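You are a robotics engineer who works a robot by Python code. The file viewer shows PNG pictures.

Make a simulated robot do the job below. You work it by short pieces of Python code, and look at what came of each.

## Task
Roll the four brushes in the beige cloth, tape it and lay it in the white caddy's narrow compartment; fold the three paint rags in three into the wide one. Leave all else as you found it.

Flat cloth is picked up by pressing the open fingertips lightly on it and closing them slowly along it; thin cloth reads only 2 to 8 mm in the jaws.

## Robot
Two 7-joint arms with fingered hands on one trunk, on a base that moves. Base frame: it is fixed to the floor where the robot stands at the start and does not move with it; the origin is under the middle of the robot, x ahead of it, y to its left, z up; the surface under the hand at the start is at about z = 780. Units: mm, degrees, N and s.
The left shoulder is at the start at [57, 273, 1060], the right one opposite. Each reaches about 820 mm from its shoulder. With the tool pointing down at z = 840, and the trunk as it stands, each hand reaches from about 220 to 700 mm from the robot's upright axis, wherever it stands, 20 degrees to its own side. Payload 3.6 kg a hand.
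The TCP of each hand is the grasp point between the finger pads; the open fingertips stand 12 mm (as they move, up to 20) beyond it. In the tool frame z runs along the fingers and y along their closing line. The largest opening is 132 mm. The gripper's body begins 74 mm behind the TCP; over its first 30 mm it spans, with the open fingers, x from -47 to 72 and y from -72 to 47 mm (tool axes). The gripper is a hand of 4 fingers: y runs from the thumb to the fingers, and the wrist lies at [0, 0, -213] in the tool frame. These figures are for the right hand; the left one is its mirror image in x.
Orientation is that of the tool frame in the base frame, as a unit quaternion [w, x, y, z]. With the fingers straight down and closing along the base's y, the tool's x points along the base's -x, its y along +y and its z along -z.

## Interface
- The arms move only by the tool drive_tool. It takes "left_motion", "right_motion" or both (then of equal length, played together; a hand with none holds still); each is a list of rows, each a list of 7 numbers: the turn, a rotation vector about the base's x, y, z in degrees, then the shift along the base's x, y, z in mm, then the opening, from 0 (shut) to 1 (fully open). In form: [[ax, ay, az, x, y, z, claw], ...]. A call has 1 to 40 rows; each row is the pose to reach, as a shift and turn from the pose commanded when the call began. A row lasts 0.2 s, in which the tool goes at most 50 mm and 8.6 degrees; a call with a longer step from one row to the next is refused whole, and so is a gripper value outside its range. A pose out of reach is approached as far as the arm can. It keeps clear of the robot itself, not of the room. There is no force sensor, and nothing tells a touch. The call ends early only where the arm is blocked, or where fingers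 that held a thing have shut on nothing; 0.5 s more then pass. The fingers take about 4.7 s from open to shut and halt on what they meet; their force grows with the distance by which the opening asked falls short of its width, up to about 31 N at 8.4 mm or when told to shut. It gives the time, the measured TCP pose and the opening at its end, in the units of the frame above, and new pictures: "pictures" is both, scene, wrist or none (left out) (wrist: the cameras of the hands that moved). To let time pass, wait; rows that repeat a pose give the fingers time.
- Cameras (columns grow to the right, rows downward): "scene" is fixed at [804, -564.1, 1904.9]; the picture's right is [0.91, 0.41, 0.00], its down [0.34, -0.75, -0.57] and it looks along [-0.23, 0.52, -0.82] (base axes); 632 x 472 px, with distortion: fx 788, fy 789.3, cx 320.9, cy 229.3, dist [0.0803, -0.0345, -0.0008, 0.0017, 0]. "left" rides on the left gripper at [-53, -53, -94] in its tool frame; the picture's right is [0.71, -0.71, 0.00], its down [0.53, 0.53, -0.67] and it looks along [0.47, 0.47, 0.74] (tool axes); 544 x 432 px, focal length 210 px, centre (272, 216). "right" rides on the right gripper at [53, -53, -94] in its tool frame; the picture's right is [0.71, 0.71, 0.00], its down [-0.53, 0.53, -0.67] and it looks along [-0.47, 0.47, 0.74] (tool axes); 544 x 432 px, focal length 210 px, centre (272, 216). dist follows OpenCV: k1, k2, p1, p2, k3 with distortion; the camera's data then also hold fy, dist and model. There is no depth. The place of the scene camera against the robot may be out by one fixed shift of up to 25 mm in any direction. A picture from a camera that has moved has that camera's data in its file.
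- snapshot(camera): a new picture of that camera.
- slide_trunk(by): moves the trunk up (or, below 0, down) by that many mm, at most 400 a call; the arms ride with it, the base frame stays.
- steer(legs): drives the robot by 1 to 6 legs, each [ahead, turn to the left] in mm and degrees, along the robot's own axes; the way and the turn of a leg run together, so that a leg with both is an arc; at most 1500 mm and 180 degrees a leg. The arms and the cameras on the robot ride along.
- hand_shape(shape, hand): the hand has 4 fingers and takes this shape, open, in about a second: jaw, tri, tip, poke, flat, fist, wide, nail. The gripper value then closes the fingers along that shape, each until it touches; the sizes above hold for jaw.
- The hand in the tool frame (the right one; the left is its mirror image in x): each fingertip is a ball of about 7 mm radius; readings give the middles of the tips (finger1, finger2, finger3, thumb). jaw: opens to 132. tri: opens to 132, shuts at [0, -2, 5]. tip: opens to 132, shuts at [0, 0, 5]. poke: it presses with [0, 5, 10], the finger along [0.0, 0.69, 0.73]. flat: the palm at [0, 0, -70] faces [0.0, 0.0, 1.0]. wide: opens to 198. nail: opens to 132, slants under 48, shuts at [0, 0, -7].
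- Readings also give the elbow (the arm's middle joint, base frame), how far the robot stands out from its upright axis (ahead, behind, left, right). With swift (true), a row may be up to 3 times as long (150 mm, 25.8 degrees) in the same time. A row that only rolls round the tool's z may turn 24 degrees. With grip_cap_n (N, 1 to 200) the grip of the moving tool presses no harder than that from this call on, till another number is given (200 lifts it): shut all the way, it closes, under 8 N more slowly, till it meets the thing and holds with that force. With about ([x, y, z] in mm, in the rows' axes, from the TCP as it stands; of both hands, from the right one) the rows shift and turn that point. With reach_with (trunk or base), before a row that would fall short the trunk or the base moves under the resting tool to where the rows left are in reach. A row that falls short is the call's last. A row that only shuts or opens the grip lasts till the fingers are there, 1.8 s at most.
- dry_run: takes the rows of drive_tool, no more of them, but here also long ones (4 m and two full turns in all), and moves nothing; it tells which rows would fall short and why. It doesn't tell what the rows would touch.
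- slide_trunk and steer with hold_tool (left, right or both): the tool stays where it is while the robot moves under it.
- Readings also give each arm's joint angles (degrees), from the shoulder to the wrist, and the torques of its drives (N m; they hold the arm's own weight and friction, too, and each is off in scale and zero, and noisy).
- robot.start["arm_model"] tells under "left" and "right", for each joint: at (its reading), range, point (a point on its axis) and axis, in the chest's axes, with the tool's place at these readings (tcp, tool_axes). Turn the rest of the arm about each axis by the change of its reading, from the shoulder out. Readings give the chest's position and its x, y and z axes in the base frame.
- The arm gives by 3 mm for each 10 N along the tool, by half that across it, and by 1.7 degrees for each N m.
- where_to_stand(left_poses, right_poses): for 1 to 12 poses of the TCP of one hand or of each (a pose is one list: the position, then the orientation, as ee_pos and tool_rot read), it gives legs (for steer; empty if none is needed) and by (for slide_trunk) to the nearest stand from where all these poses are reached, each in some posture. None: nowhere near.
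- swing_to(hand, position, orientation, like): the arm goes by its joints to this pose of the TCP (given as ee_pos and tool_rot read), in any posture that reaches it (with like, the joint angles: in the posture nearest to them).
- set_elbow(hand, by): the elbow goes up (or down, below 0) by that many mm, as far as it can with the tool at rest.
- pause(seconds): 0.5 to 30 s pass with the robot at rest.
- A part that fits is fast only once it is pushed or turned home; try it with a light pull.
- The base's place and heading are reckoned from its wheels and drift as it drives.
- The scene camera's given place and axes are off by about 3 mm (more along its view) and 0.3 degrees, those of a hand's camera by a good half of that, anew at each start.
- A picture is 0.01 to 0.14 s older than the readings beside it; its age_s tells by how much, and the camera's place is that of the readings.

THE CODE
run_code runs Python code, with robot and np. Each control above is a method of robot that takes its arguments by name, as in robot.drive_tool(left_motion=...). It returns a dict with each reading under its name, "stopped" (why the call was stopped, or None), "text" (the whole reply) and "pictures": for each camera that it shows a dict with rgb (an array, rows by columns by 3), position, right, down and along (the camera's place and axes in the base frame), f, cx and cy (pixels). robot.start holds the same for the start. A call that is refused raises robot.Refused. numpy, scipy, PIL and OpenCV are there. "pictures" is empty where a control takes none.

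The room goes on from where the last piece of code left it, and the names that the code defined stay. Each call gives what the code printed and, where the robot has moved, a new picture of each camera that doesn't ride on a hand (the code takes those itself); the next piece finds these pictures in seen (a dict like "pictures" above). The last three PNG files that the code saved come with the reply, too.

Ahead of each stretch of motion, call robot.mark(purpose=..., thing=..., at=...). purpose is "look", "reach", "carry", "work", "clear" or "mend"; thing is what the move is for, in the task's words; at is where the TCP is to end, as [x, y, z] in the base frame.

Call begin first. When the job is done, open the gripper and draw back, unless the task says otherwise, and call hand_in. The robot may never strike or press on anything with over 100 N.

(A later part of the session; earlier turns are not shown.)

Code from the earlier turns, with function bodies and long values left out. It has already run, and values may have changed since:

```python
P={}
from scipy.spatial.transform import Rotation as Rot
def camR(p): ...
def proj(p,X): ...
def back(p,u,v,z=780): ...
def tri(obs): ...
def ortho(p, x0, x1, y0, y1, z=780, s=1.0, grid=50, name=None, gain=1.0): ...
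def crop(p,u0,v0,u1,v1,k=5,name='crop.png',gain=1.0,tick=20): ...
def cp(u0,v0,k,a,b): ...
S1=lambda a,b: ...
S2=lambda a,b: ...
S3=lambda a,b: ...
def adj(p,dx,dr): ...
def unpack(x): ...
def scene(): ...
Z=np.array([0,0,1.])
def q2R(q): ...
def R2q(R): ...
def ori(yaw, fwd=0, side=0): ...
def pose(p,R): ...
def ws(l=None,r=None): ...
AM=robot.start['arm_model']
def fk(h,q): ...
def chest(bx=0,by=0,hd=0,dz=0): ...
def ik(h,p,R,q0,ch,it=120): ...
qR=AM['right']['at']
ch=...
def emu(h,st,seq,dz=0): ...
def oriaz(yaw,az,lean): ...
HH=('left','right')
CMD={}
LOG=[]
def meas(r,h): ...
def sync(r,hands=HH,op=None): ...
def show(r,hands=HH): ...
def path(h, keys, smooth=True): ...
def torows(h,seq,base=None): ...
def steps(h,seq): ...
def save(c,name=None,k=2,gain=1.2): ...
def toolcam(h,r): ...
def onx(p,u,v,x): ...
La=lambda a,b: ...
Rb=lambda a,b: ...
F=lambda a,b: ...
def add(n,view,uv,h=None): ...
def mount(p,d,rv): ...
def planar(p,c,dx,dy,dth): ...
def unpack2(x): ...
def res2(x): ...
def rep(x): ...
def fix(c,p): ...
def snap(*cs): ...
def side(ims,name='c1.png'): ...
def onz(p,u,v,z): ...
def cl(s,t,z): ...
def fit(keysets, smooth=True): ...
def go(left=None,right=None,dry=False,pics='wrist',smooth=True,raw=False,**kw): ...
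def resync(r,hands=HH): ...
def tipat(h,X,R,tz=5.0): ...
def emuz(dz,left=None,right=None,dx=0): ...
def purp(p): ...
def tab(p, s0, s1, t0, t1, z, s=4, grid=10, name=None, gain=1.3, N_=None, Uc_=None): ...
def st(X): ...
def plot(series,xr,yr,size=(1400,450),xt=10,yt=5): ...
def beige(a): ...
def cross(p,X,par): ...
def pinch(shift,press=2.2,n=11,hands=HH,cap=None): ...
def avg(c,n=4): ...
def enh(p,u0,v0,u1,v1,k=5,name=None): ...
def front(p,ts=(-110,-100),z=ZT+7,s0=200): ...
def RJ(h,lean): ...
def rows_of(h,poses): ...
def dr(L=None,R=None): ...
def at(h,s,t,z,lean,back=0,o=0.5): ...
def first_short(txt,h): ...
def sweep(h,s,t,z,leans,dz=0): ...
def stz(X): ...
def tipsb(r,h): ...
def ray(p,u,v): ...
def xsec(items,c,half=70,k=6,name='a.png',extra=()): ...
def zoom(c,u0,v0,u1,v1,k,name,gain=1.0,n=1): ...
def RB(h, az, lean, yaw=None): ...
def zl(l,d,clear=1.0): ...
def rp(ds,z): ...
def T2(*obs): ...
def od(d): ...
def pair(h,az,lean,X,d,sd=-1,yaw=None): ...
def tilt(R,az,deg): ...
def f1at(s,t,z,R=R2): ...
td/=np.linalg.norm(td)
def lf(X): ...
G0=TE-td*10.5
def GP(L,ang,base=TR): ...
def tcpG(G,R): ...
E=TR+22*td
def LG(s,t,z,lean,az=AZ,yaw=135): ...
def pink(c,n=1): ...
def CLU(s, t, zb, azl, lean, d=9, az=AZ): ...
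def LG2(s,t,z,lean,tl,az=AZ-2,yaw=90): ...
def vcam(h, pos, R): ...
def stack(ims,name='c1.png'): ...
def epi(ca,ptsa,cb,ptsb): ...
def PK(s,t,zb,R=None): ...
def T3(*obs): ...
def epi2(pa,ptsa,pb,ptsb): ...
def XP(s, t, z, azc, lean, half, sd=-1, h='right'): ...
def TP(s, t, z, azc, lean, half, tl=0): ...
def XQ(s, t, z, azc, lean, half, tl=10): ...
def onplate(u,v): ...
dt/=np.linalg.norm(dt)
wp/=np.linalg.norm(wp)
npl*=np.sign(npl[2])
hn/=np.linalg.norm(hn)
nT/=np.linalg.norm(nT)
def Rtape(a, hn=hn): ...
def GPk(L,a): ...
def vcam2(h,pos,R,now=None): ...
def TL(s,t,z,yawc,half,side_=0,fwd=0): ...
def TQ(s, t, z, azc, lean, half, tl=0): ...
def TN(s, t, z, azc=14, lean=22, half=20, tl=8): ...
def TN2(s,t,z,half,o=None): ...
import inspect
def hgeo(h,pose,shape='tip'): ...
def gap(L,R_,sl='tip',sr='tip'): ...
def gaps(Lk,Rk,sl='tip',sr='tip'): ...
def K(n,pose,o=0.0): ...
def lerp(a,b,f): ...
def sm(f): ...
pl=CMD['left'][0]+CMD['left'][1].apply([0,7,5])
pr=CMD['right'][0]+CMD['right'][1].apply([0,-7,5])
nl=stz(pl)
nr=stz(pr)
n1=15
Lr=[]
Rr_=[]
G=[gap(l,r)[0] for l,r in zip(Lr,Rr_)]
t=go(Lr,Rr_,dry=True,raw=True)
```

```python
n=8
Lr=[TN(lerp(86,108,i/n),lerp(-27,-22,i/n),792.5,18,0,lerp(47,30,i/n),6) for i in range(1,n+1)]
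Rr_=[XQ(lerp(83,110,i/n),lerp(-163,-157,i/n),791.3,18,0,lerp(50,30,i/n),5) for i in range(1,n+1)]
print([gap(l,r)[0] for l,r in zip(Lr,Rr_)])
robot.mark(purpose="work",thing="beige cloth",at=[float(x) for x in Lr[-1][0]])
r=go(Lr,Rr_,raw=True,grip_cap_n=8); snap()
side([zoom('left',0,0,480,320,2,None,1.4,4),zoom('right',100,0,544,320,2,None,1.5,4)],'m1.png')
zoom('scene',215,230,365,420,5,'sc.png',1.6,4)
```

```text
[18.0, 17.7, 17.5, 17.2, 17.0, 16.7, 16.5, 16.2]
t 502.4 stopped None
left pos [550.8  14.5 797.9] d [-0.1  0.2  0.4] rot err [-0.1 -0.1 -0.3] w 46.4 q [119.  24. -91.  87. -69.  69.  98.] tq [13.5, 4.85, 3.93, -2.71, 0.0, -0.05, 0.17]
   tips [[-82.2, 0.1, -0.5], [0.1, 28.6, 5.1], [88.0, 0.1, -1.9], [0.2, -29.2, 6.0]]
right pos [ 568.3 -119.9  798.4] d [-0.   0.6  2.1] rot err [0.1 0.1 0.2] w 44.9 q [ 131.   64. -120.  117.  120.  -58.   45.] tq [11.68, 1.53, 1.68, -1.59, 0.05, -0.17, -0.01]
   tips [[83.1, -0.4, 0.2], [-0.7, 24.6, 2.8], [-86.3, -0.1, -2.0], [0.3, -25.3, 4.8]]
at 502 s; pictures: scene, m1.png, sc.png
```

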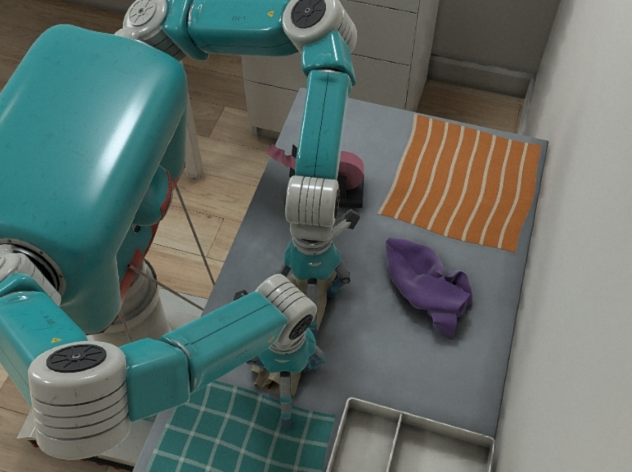

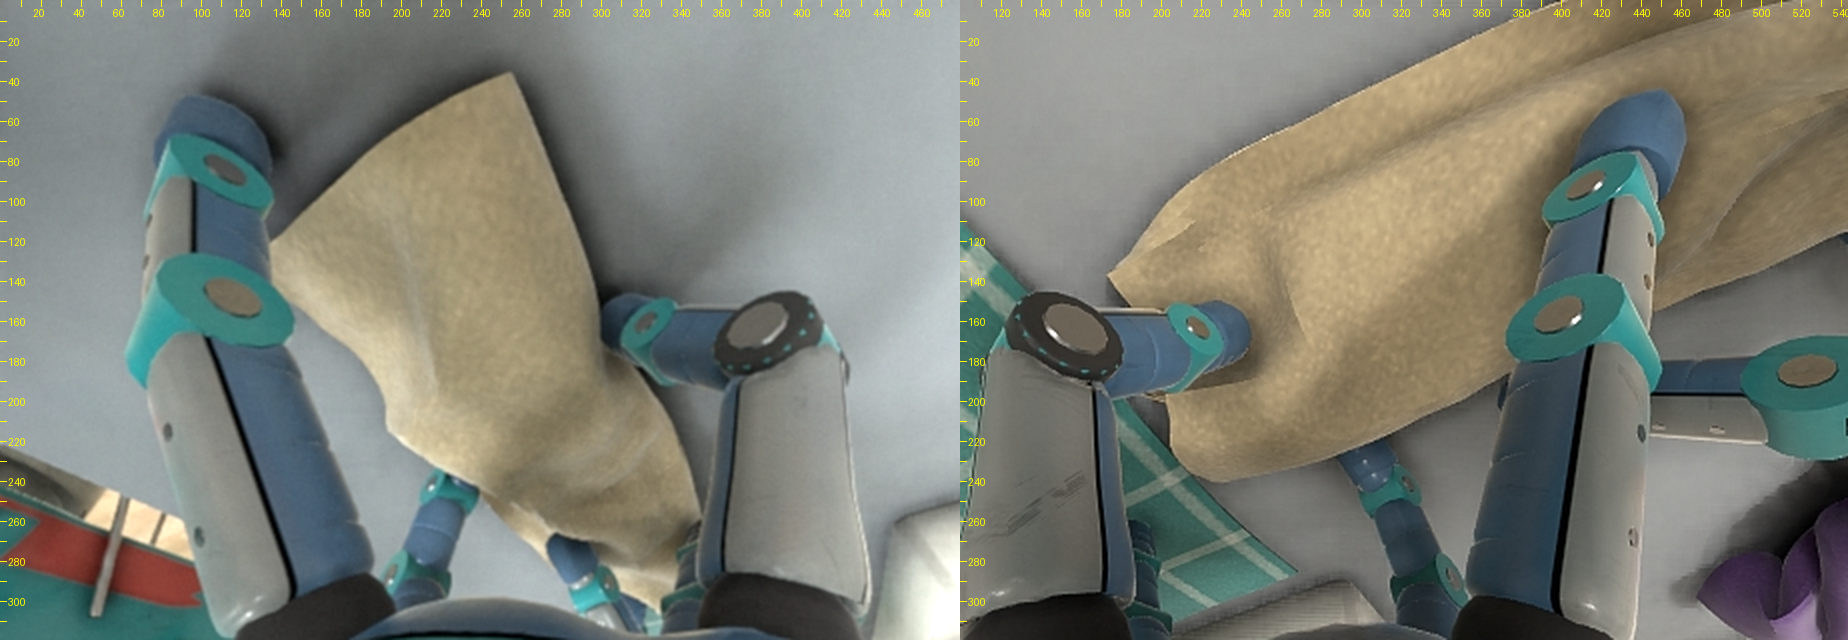

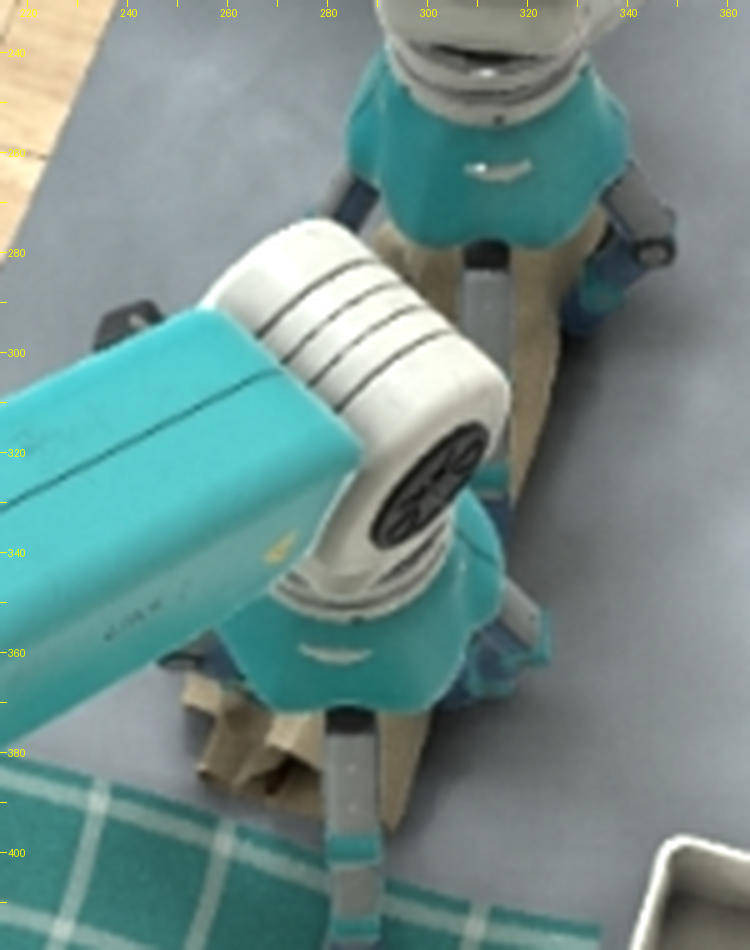

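```python
Lk=[(4,*TN(96,-22,793.5,18,22,38,6)),(4,*TN(66,-6,803,18,25,40,6)),(5,*TN(70,40,860,18,20,44,6))]
Rk=[(4,*XQ(96,-160,793.5,18,17,42,3)),(4,*XQ(74,-164,800,18,17,42,3)),(5,*XQ(92,-150,862,30,8,42,0))]
gaps(Lk,Rk); t=go(Lk,Rk,dry=True)
if t.startswith('every'):
    robot.mark(purpose="clear",thing="beige cloth",at=[float(x) for x in Lk[-1][1]])
    r=go(Lk,Rk); snap()
    side([zoom('left',0,0,480,320,2,None,1.4,4),zoom('right',100,0,544,320,2,None,1.5,4)],'m1.png')
    side([tab(P['right'],40,220,-220,40,797,4,10,None,1.4),tab(P['scene'],20,260,-220,90,795,3,10,None,1.5)],'t.png')
```

```text
[14.8, 13.1, 10.9, 8.9, 8.2, 8.6, 10.1, 12.7, 18.6, 24.0, 28.7, 32.7, 35.9]
13 rows {'left': (np.float64(19.7), np.float64(5.5)), 'right': (np.float64(18.8), np.float64(4.3))}
every row is in reach
left fingertips at the last pose, as now bent (base frame): [[480.0, 153.0, 871.0], [492.0, 65.0, 865.0], [549.0, -1.0, 889.0], [541.0, 90.0, 884.0]]
right fingertips at the last pose, as now bent (base frame): [[506.0, -36.0, 872.0], [576.0, -88.0, 873.0], [605.0, -171.0, 874.0], [534.0, -119.0, 865.0]]
t 505.6 stopped None
left pos [515.2  76.7 879.4] d [ 0.9 -0.4 -0.2] rot err [-0.3 -0.2  0.1] w 73.7 q [136.  37. -94. 112. -78.  70. 116.] tq [11.27, 4.57, 3.93, -2.66, -0.1, 0.1, 0.15]
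   tips [[-95.9, -0.1, -8.6], [-0.1, 44.1, 4.2], [94.8, -0.3, -8.5], [0.7, -43.3, 4.3]]
right pos [ 555.8 -103.3  874.1] d [ 0.7 -0.1  1.3] rot err [ 0.   0.3 -0.1] w 69.4 q [ 142.   66. -116.  121.  119.  -62.   40.] tq [12.0, 0.54, 3.06, -2.7, 0.04, 0.01, 0.01]
   tips [[93.5, 0.1, -5.6], [0.3, 40.9, 4.7], [-94.0, 0.6, -6.9], [-0.5, -41.9, 5.1]]
at 506 s; pictures: scene, m1.png, t.png
```

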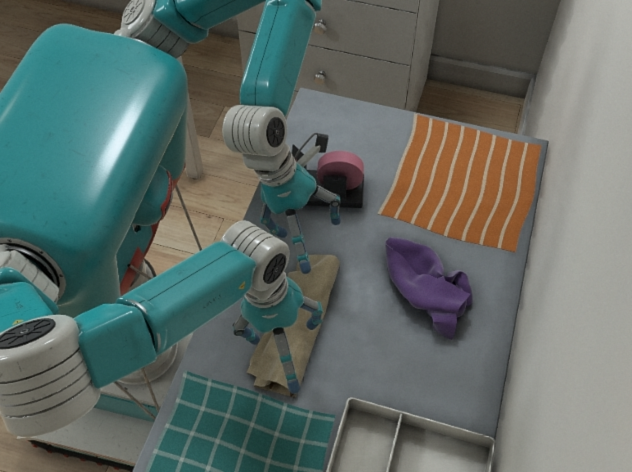

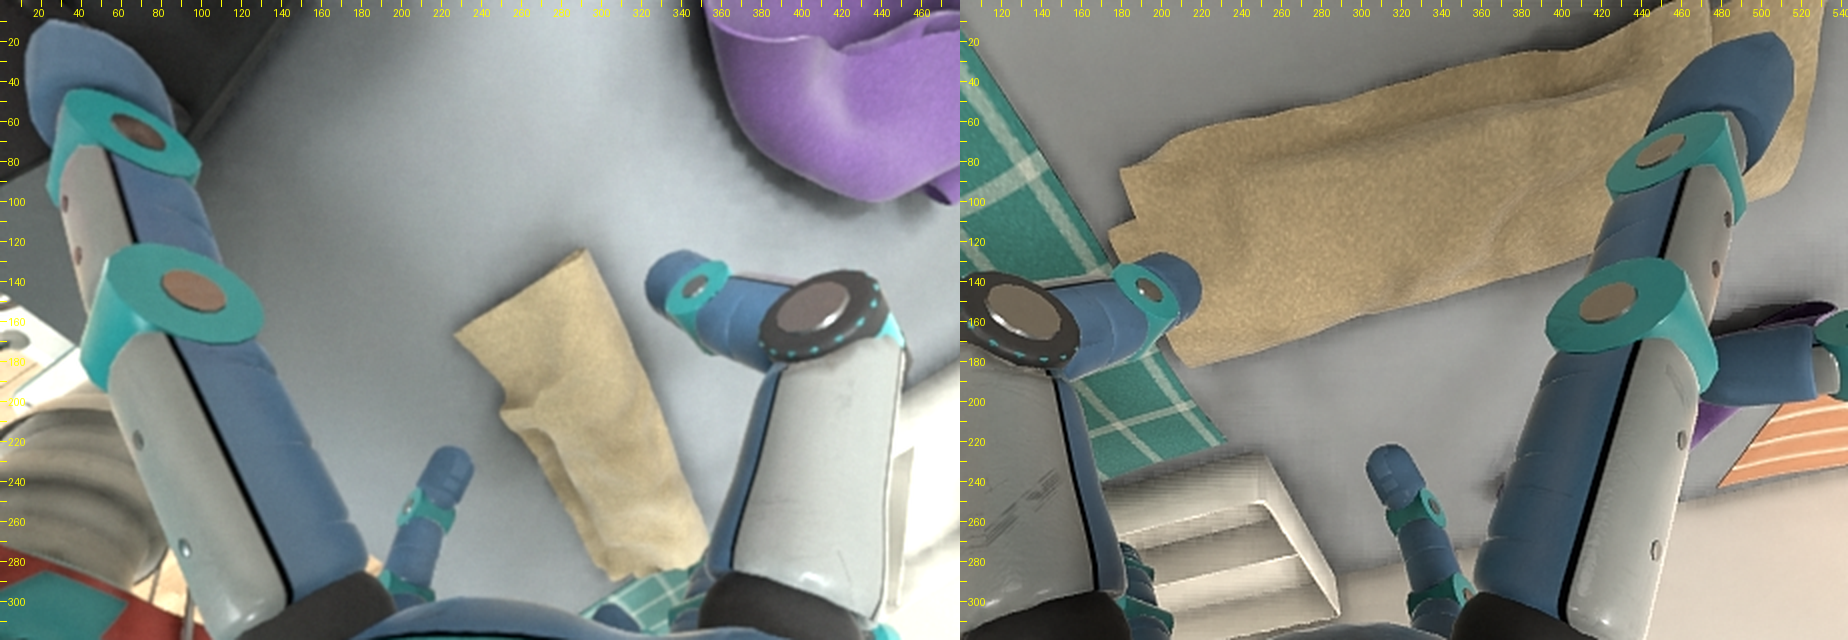

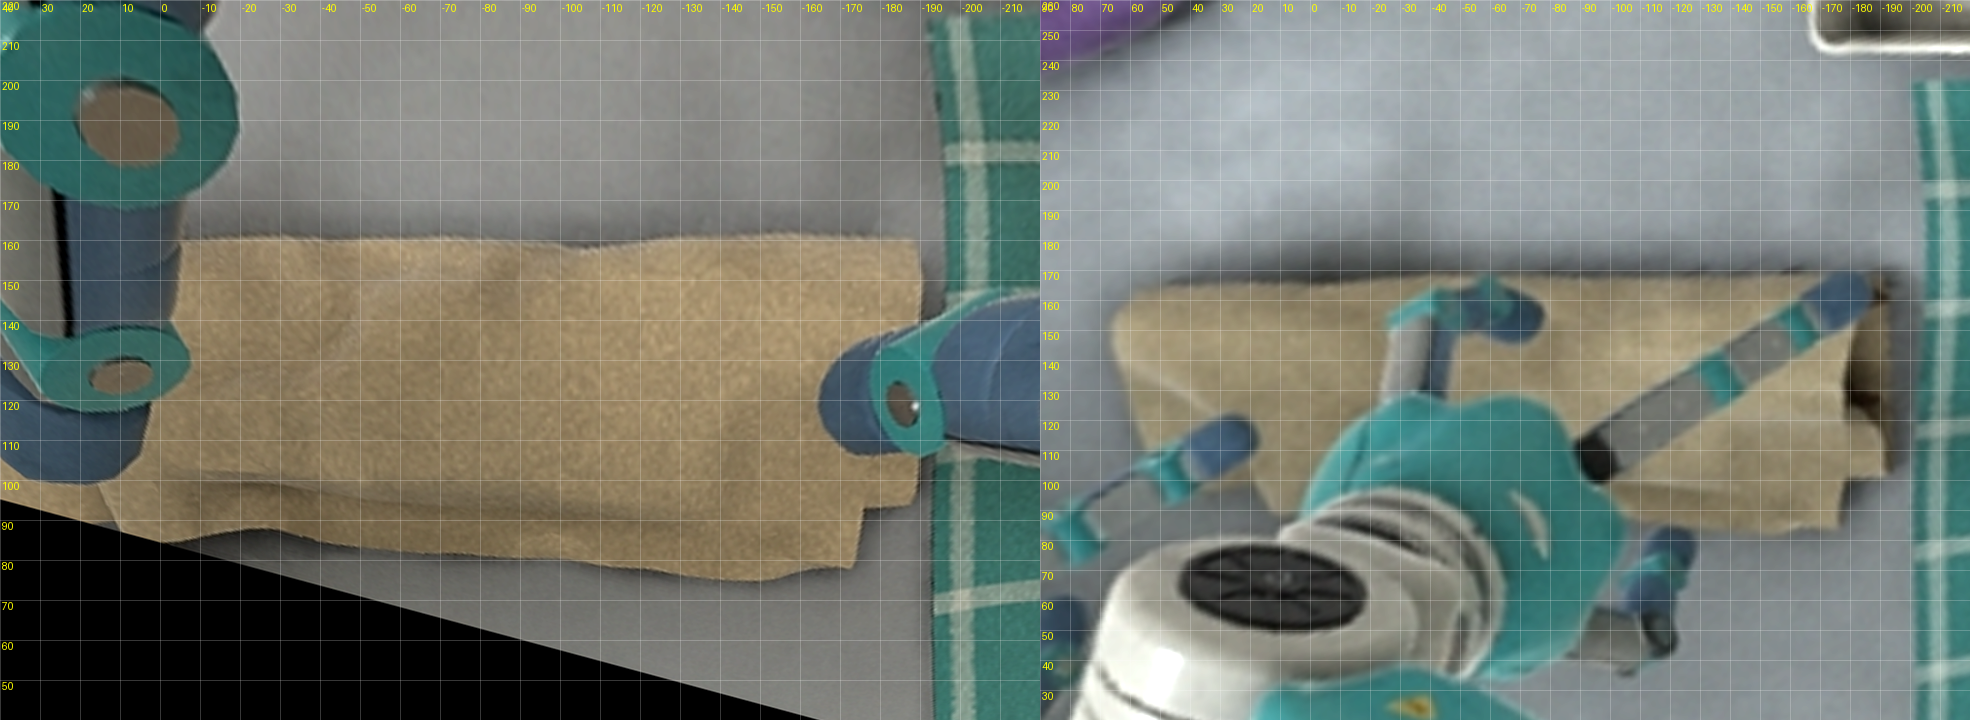

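```python
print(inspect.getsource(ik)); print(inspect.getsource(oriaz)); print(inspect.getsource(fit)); 
for i in range(82,88):
    r_=LOG[i]; print(i,r_['left_ee_pos'],r_['left_tool_rot'],r_['left_width'],r_['left_joint angles'] if 'left_joint angles' in r_ else [k for k in r_ if 'left' in k], r_['left_fingertips'])
print(E,td,npl,wp,G0,GP,tcpG,Rtape.as_quat())
print(robot.start['arm_model']['right'])
```

```text
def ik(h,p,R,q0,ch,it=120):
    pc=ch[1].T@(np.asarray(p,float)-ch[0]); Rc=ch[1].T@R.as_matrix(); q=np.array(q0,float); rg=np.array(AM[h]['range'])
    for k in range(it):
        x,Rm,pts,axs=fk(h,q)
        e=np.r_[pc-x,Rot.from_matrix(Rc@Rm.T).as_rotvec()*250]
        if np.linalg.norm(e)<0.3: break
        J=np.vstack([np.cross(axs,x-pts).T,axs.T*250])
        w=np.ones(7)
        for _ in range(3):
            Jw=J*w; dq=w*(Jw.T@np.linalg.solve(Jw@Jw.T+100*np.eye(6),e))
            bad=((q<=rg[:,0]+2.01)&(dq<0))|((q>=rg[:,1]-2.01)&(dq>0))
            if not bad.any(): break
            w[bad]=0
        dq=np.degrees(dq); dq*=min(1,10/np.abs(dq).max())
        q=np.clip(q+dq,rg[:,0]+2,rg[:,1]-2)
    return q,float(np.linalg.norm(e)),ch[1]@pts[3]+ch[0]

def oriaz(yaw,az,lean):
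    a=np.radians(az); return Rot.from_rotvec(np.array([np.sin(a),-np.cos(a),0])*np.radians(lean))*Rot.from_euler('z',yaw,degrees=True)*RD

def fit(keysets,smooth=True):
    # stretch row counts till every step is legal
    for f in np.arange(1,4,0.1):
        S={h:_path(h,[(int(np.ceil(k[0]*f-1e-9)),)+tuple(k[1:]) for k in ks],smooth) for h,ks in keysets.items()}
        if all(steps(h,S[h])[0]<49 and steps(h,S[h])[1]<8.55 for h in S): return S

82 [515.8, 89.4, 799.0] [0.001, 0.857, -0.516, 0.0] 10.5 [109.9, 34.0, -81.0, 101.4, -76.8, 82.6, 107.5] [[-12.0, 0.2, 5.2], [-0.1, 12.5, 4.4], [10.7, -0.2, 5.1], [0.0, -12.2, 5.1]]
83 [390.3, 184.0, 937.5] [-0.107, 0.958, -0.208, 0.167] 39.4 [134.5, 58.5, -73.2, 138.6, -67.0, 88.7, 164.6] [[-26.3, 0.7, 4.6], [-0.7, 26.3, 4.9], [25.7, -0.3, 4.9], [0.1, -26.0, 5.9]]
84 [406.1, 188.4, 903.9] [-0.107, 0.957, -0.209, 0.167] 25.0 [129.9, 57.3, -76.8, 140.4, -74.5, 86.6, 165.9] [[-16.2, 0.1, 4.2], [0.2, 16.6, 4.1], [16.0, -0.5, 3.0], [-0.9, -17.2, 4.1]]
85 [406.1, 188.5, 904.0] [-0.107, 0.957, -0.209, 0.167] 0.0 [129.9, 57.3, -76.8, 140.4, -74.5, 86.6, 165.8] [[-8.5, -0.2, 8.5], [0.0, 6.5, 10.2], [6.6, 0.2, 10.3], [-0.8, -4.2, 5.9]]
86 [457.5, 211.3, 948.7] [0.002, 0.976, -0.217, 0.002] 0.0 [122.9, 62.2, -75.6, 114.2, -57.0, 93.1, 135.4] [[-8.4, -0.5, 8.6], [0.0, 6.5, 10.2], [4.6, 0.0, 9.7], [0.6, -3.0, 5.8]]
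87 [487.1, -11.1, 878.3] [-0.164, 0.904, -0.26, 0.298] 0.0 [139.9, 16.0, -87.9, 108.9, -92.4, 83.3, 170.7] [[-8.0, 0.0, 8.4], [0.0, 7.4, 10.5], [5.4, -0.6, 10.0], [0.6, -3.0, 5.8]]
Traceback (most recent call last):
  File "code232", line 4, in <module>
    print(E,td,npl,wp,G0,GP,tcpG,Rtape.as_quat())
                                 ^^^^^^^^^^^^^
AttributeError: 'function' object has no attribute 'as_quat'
at 506 s; pictures: none, as the robot has not moved
```

```python
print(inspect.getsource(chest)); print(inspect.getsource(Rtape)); print(E,td,npl,wp)
print(AM['right']['range'],AM['left']['range'])
r=LOG[-1]; ch=chest(r); qR=r['right_joint angles']; qL=r['left_joint angles']
def chain(h,q,poses):
    out=[]
    for p,R in poses:
        q,e,el=ik(h,p,R,q,ch); out.append((q.round(),round(e,1),el.round()))
    return out
for yw in (0,30,45,60,75,90):
    az=6.4+yw
    ps=[(cl(138,-105,797),RB('right',6.4,0,-135))]
    for f in (0.33,0.66,1): ps.append((cl(150,-95,850),RB('right',6.4+yw*f,-80*f,-135)))
    ps.append((cl(150,-95,815),RB('right',az,-50,-135)))
    o=chain('right',qR,ps); print('R',yw,o[0],o[3],o[4])
```

```text
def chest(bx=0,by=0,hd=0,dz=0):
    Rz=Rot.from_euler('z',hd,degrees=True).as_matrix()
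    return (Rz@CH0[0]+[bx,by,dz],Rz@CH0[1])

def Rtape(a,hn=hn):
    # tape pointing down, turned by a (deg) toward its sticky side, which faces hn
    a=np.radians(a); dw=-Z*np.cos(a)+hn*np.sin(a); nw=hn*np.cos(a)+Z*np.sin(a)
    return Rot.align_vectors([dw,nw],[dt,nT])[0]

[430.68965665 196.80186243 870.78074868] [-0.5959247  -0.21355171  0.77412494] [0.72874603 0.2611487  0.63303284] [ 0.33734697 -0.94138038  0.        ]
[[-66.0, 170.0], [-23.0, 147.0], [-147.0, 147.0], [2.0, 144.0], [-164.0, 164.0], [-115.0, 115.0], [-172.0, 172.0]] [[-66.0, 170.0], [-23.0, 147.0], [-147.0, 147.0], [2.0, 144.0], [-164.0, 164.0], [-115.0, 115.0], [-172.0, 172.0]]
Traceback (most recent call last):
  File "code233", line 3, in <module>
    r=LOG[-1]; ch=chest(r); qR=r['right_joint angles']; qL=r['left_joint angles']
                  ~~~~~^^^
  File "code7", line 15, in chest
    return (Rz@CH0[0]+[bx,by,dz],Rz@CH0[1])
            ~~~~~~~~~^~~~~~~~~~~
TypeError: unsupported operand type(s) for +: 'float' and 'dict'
at 506 s; pictures: none, as the robot has not moved
```

```python
r=LOG[-1]; print([k for k in r if 'chest' in k])
def chof(r): return (np.array(r['chest position']),np.array(r['chest axes']).T)
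ch=chof(r); qR=r['right_joint angles']; qL=r['left_joint angles']
x,Rm,_,_=fk('right',np.array(qR)); print(ch[1]@x+ch[0],r['right_ee_pos'])
def chain(h,q,poses):
    out=[]
    for p,R in poses:
        q,e,el=ik(h,p,R,q,ch); out.append((q.round().astype(int).tolist(),round(e,1),el.round().tolist()))
    return out
for yw in (0,30,45,60,75,90):
    az=6.4+yw
    ps=[(cl(138,-105,797),RB('right',6.4,0,-135))]
    for f in (0.33,0.66,1): ps.append((cl(150,-95,850),RB('right',6.4+yw*f,-80*f,-135)))
    ps.append((cl(150,-95,815),RB('right',az,-50,-135)))
    o=chain('right',qR,ps); print('R',yw,o[0],o[3],o[4])
print(np.round(Rot.from_quat([0.957,-0.209,0.167,-0.107]).inv().apply([td,npl,wp]),2), dt,nT,hn)
```

```text
['chest position', 'chest axes']
[ 554.79402533 -103.89783172  875.51893074] [555.8, -103.3, 874.1]
R 0 ([140, 49, -129, 114, 127, -51, 110], 0.0, [466.0, -292.0, 1179.0]) ([106, 44, -104, 142, 14, -113, 170], 33.8, [540.0, -291.0, 1024.0]) ([115, 51, -99, 142, 48, -90, 170], 4.3, [520.0, -318.0, 1080.0])
R 30 ([140, 49, -129, 114, 127, -51, 110], 0.0, [466.0, -292.0, 1179.0]) ([104, 67, -120, 142, -28, -68, 170], 49.3, [496.0, -413.0, 1034.0]) ([142, 58, -139, 142, 20, -41, 170], 16.1, [452.0, -343.0, 1178.0])
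R 45 ([140, 49, -129, 114, 127, -51, 110], 0.0, [466.0, -292.0, 1179.0]) ([95, 83, -108, 142, -38, -39, 170], 23.4, [441.0, -483.0, 1022.0]) ([142, 65, -145, 142, 1, -28, 169], 0.1, [440.0, -381.0, 1170.0])
R 60 ([140, 49, -129, 114, 127, -51, 110], 0.0, [466.0, -292.0, 1179.0]) ([66, 88, -73, 139, -43, -13, 170], 0.1, [404.0, -519.0, 978.0]) ([135, 75, -138, 136, 11, -9, 141], 0.1, [436.0, -428.0, 1135.0])
R 75 ([140, 49, -129, 114, 127, -51, 110], 0.0, [466.0, -292.0, 1179.0]) ([56, 84, -58, 127, -3, 15, 127], 0.0, [404.0, -520.0, 949.0]) ([125, 79, -126, 127, -31, 11, 170], 0.1, [440.0, -448.0, 1104.0])
R 90 ([140, 49, -129, 114, 127, -51, 110], 0.0, [466.0, -292.0, 1179.0]) ([108, 79, -121, 115, 34, 43, 91], 0.1, [453.0, -462.0, 1054.0]) ([134, 69, -141, 117, 15, 28, 118], 0.1, [454.0, -402.0, 1138.0])
[[-0.2   0.19 -0.96]
 [ 0.68 -0.67 -0.28]
 [ 0.7   0.71 -0.  ]] [-0.0833975   0.46722697  0.88019533] [ 0.5463518   0.76012466 -0.35172462] [-0.94138038 -0.33734697  0.        ]
at 506 s; pictures: none, as the robot has not moved
```

```python
RG=RB('right',6.4,0,-135)
Rpick=Rot.from_quat([0.957,-0.209,0.167,-0.107])
robot.mark(purpose="reach",thing="beige cloth roll and tape",at=[float(x) for x in cl(140,-103,830)])
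for h in HH:
    r=robot.hand_shape(shape='jaw',hand=h); CMD[h][2]=1.0
Lk=[(7,np.array([470.,115,955]),Rot.from_rotvec((Rpick*CMD['left'][1].inv()).as_rotvec()*0.4)*CMD['left'][1],0.72),(10,np.array([388.,181,950]),Rpick,0.32)]
Rk=[(3,cl(128,-125,876),CMD['right'][1],0.88),(14,cl(140,-103,832),RG,0.62)]
gaps(Lk,Rk,'jaw','jaw'); t=go(Lk,Rk,dry=True)
if t.startswith('every'):
    r=go(Lk,Rk); snap()
    side([zoom('left',0,0,544,340,2,None,1.4,4),zoom('right',0,0,544,340,2,None,1.5,4)],'m1.png')
    side([tab(P['right'],40,220,-220,40,795,4,10,None,1.4),tab(P['scene'],20,260,-220,90,793,3,10,None,1.5)],'t.png')
```

```text
[50.4, 58.2, 66.8, 72.7, 80.0, 88.4, 97.6, 100.5, 102.1, 105.6, 111.4, 119.4, 129.7, 142.2, 156.8, 173.0, 190.9]
17 rows {'left': (np.float64(17.2), np.float64(2.4)), 'right': (np.float64(6.7), np.float64(5.4))}
every row is in reach
left fingertips at the last pose, as now bent (base frame): [[328.0, 214.0, 925.0], [364.0, 118.0, 924.0], [453.0, 150.0, 965.0], [417.0, 247.0, 965.0]]
right fingertips at the last pose, as now bent (base frame): [[611.0, -18.0, 827.0], [621.0, -120.0, 826.0], [519.0, -132.0, 827.0], [509.0, -30.0, 826.0]]
t 511.3 stopped None
left pos [388.  181.4 950.5] d [0.  0.4 0.5] rot err [ 0.1 -0.   0. ] w 41.7 q [153.  61. -92. 137. -61.  77. 156.] tq [6.34, -0.27, 2.3, -3.91, -0.04, 0.16, 0.07]
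   tips [[-28.0, -0.1, 4.3], [0.0, 27.9, 5.0], [26.7, 0.3, 5.0], [-0.2, -26.1, 5.0]]
right pos [565.2 -75.1 832.9] d [0.6 0.4 0.9] rot err [-0.2  0.1 -0.1] w 81.1 q [ 142.   52. -125.  112.  129.  -58.  109.] tq [13.69, 2.89, 2.31, -2.13, -0.07, 0.09, 0.04]
   tips [[47.1, 0.3, 5.4], [0.0, 47.3, 5.5], [-46.7, -0.6, 5.1], [-0.1, -48.4, 5.4]]
at 511 s; pictures: scene, t.png
```

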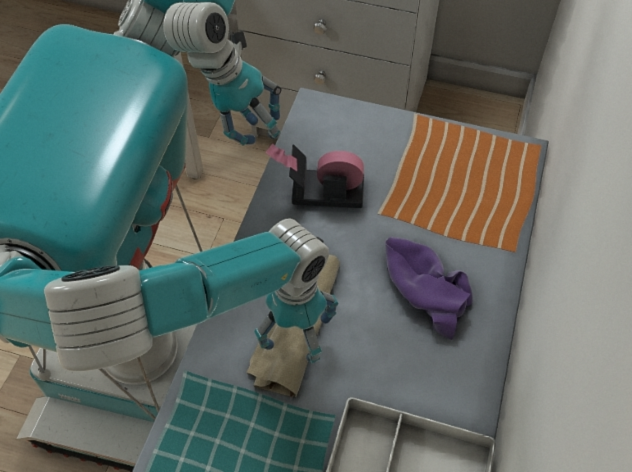

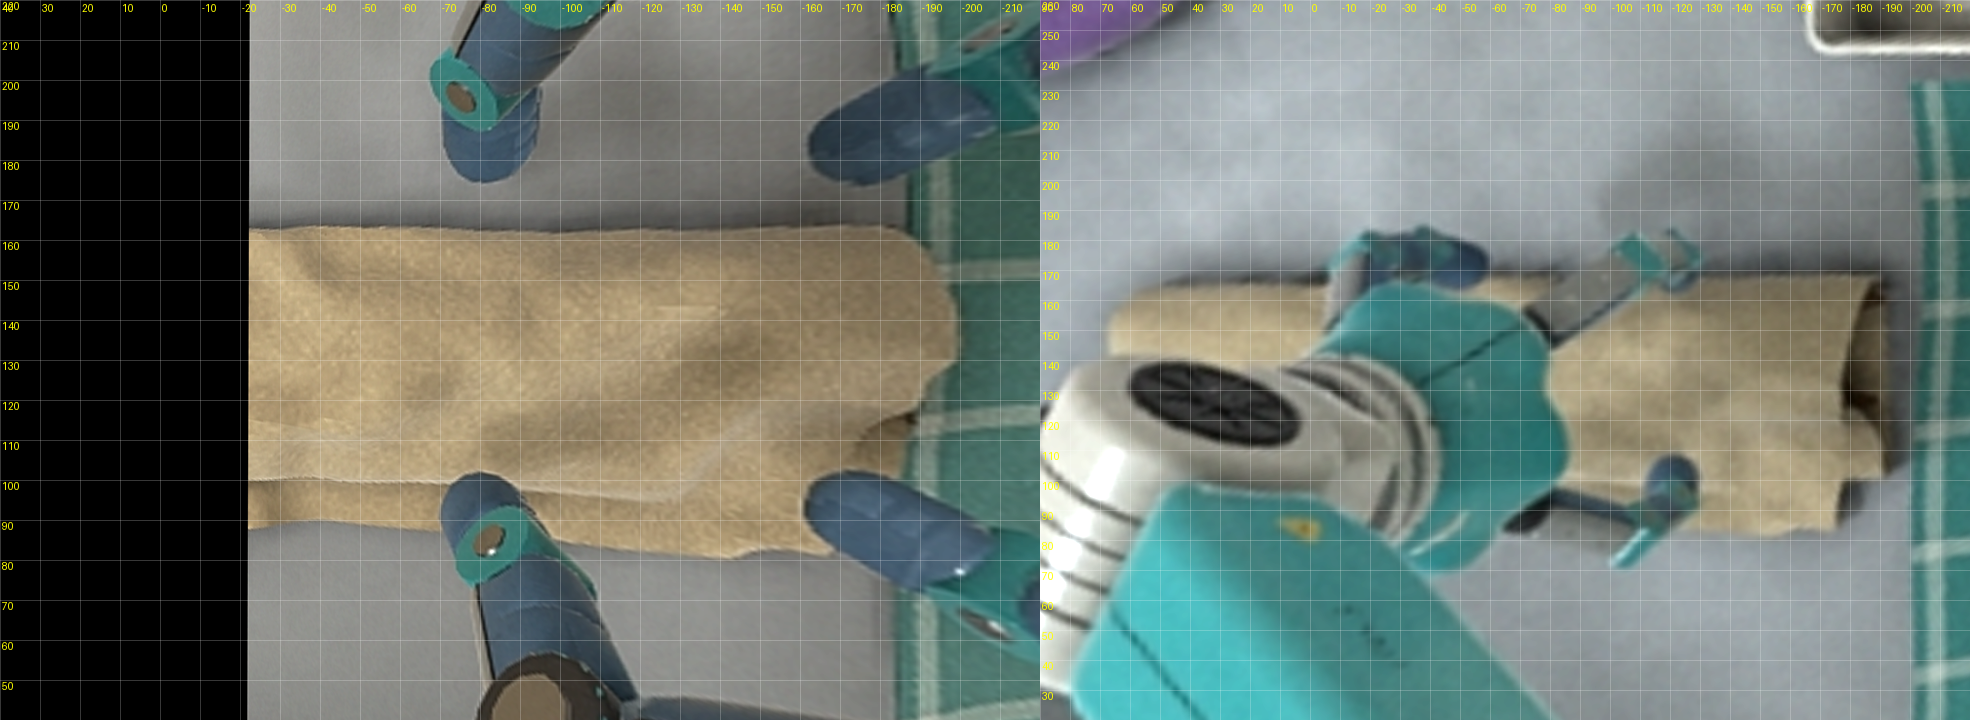

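View /workdir/runs/start0/m1.png

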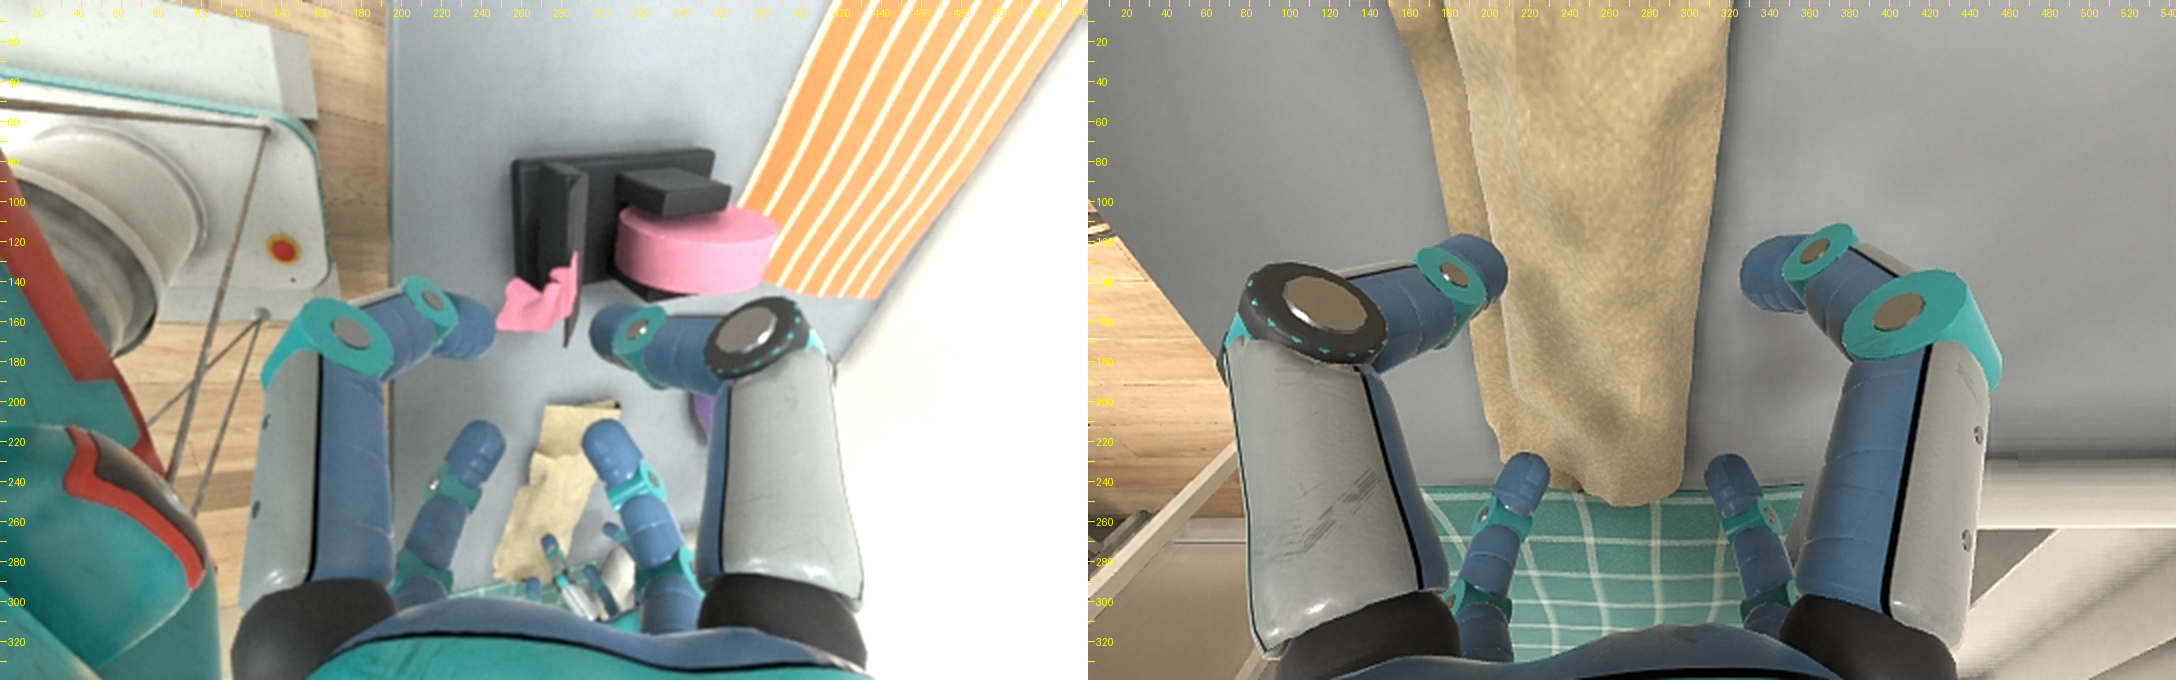

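```python
pg=cl(138.5,-103,797.2)
robot.mark(purpose="reach",thing="beige cloth roll",at=[float(x) for x in pg])
p0=CMD['right'][0]
rows=[(lerp(p0,pg,f),RG,0.62) for f in (0.3,0.65,0.9,1)]+[(pg,RG,0.0)]*2
r=go(None,rows,raw=True,grip_cap_n=8)
if r['stopped']: resync(r,('right',))
snap()
side([zoom('right',100,0,444,300,3,None,1.5,4),zoom('scene',225,290,345,410,8,None,1.6,4)],'m1.png')
```

```text
t 515.0 stopped None
right pos [563.5 -75.  801. ] d [0.4 0.6 3.8] rot err [0.1 0.  0. ] w 53.0 q [ 139.   50. -126.  113.  126.  -53.  111.] tq [10.36, 2.09, 1.63, -1.85, -0.03, -0.03, -0.12]
   tips [[33.4, 0.2, 5.2], [0.4, 33.8, 5.7], [-32.5, 0.5, 6.2], [-0.1, -30.8, 3.9]]
at 515 s; pictures: scene, m1.png
```

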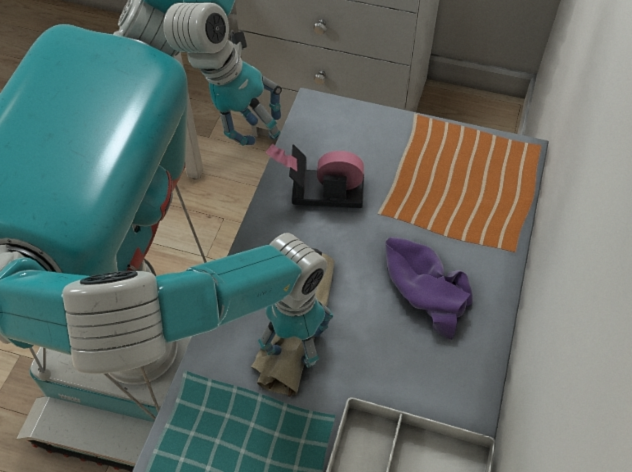

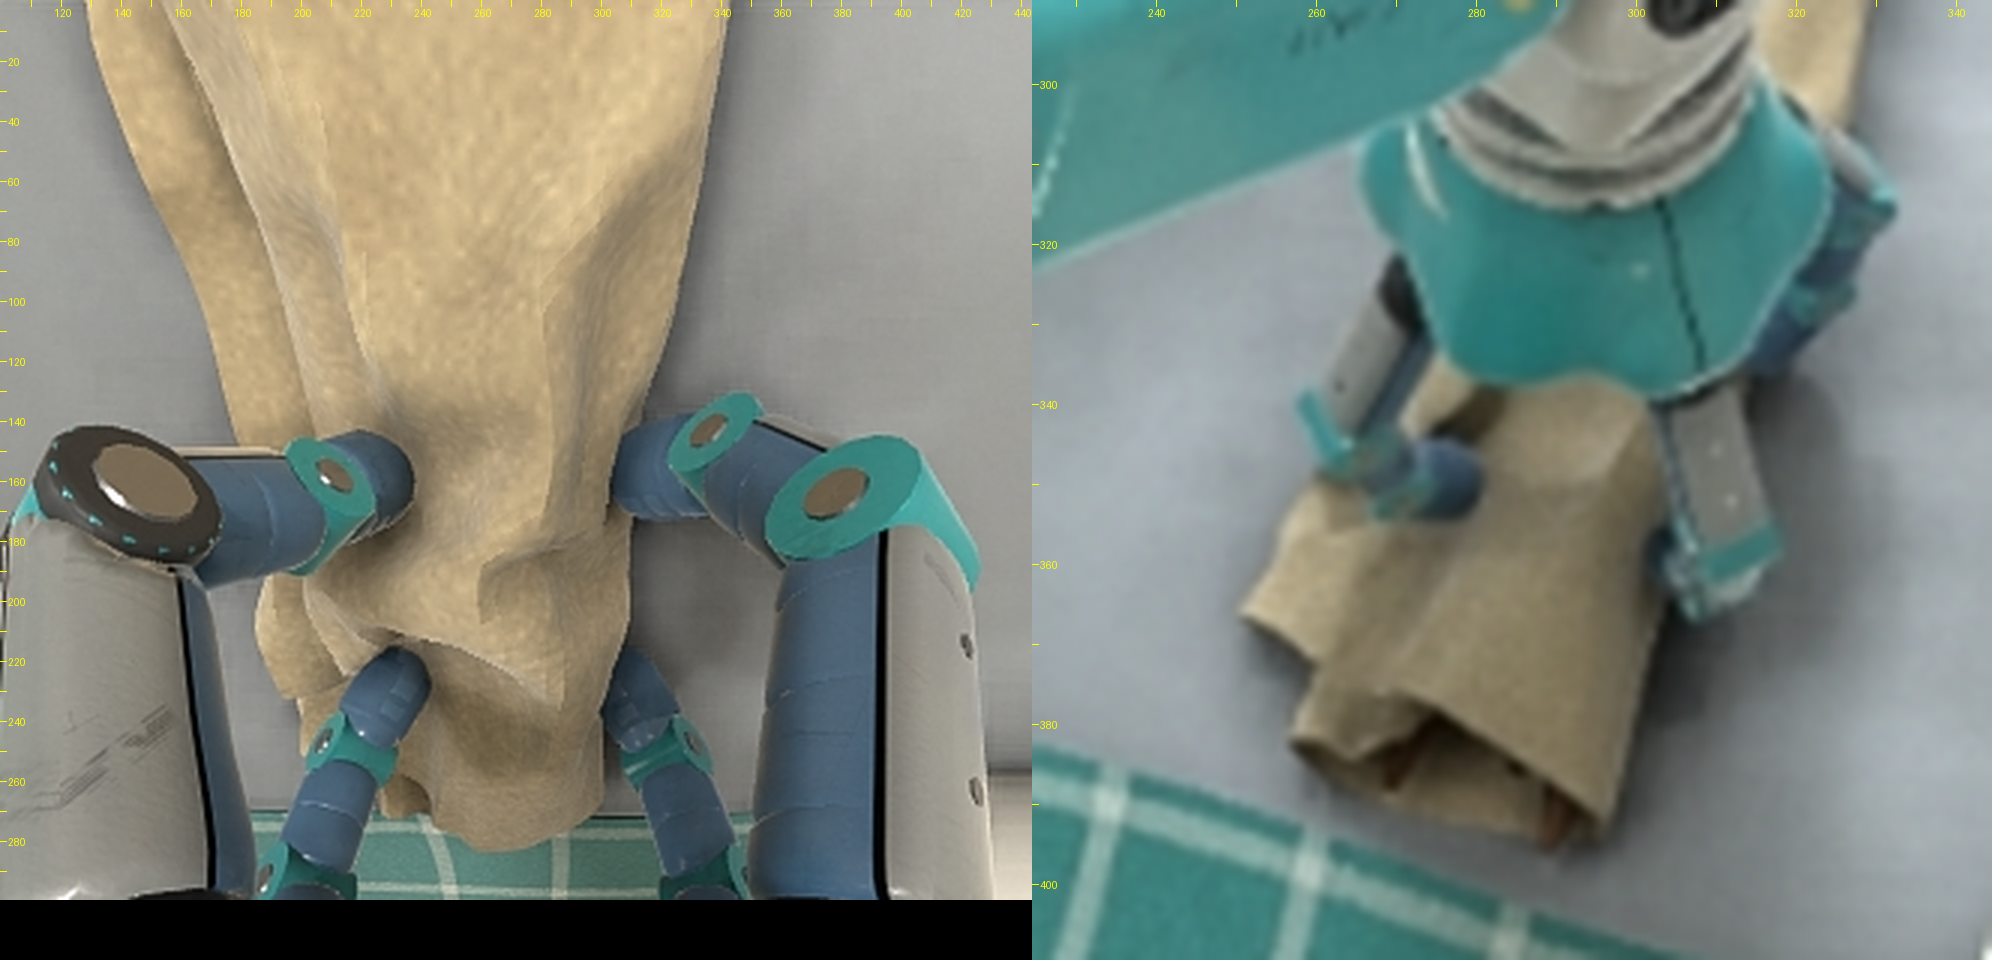

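```python
robot.mark(purpose="carry",thing="beige cloth roll",at=[float(x) for x in pg+Z*20])
rows=[(pg+Z*d,RG,0.0) for d in (3,6,9,12,16,20)]
r=go(None,rows,raw=True)
if r['stopped']: resync(r,('right',))
snap()
side([zoom('right',100,0,444,300,3,None,1.5,4),zoom('scene',225,290,345,410,8,None,1.6,4)],'m1.png')
zoom('left',220,190,340,310,8,'m2.png',0.9,4)
```

```text
t 516.8 stopped None
right pos [563.2 -75.7 817.9] d [ 0.1 -0.1  0.7] rot err [-0.2  0.2  0. ] w 30.0 q [ 140.   52. -125.  113.  127.  -56.  110.] tq [14.32, 2.87, 2.19, -1.91, -0.06, 0.1, 0.02]
   tips [[15.4, -0.9, 3.0], [0.1, 17.1, 2.8], [-14.9, -0.3, 2.9], [0.5, -20.0, 4.4]]
at 517 s; pictures: scene, m1.png, m2.png
```

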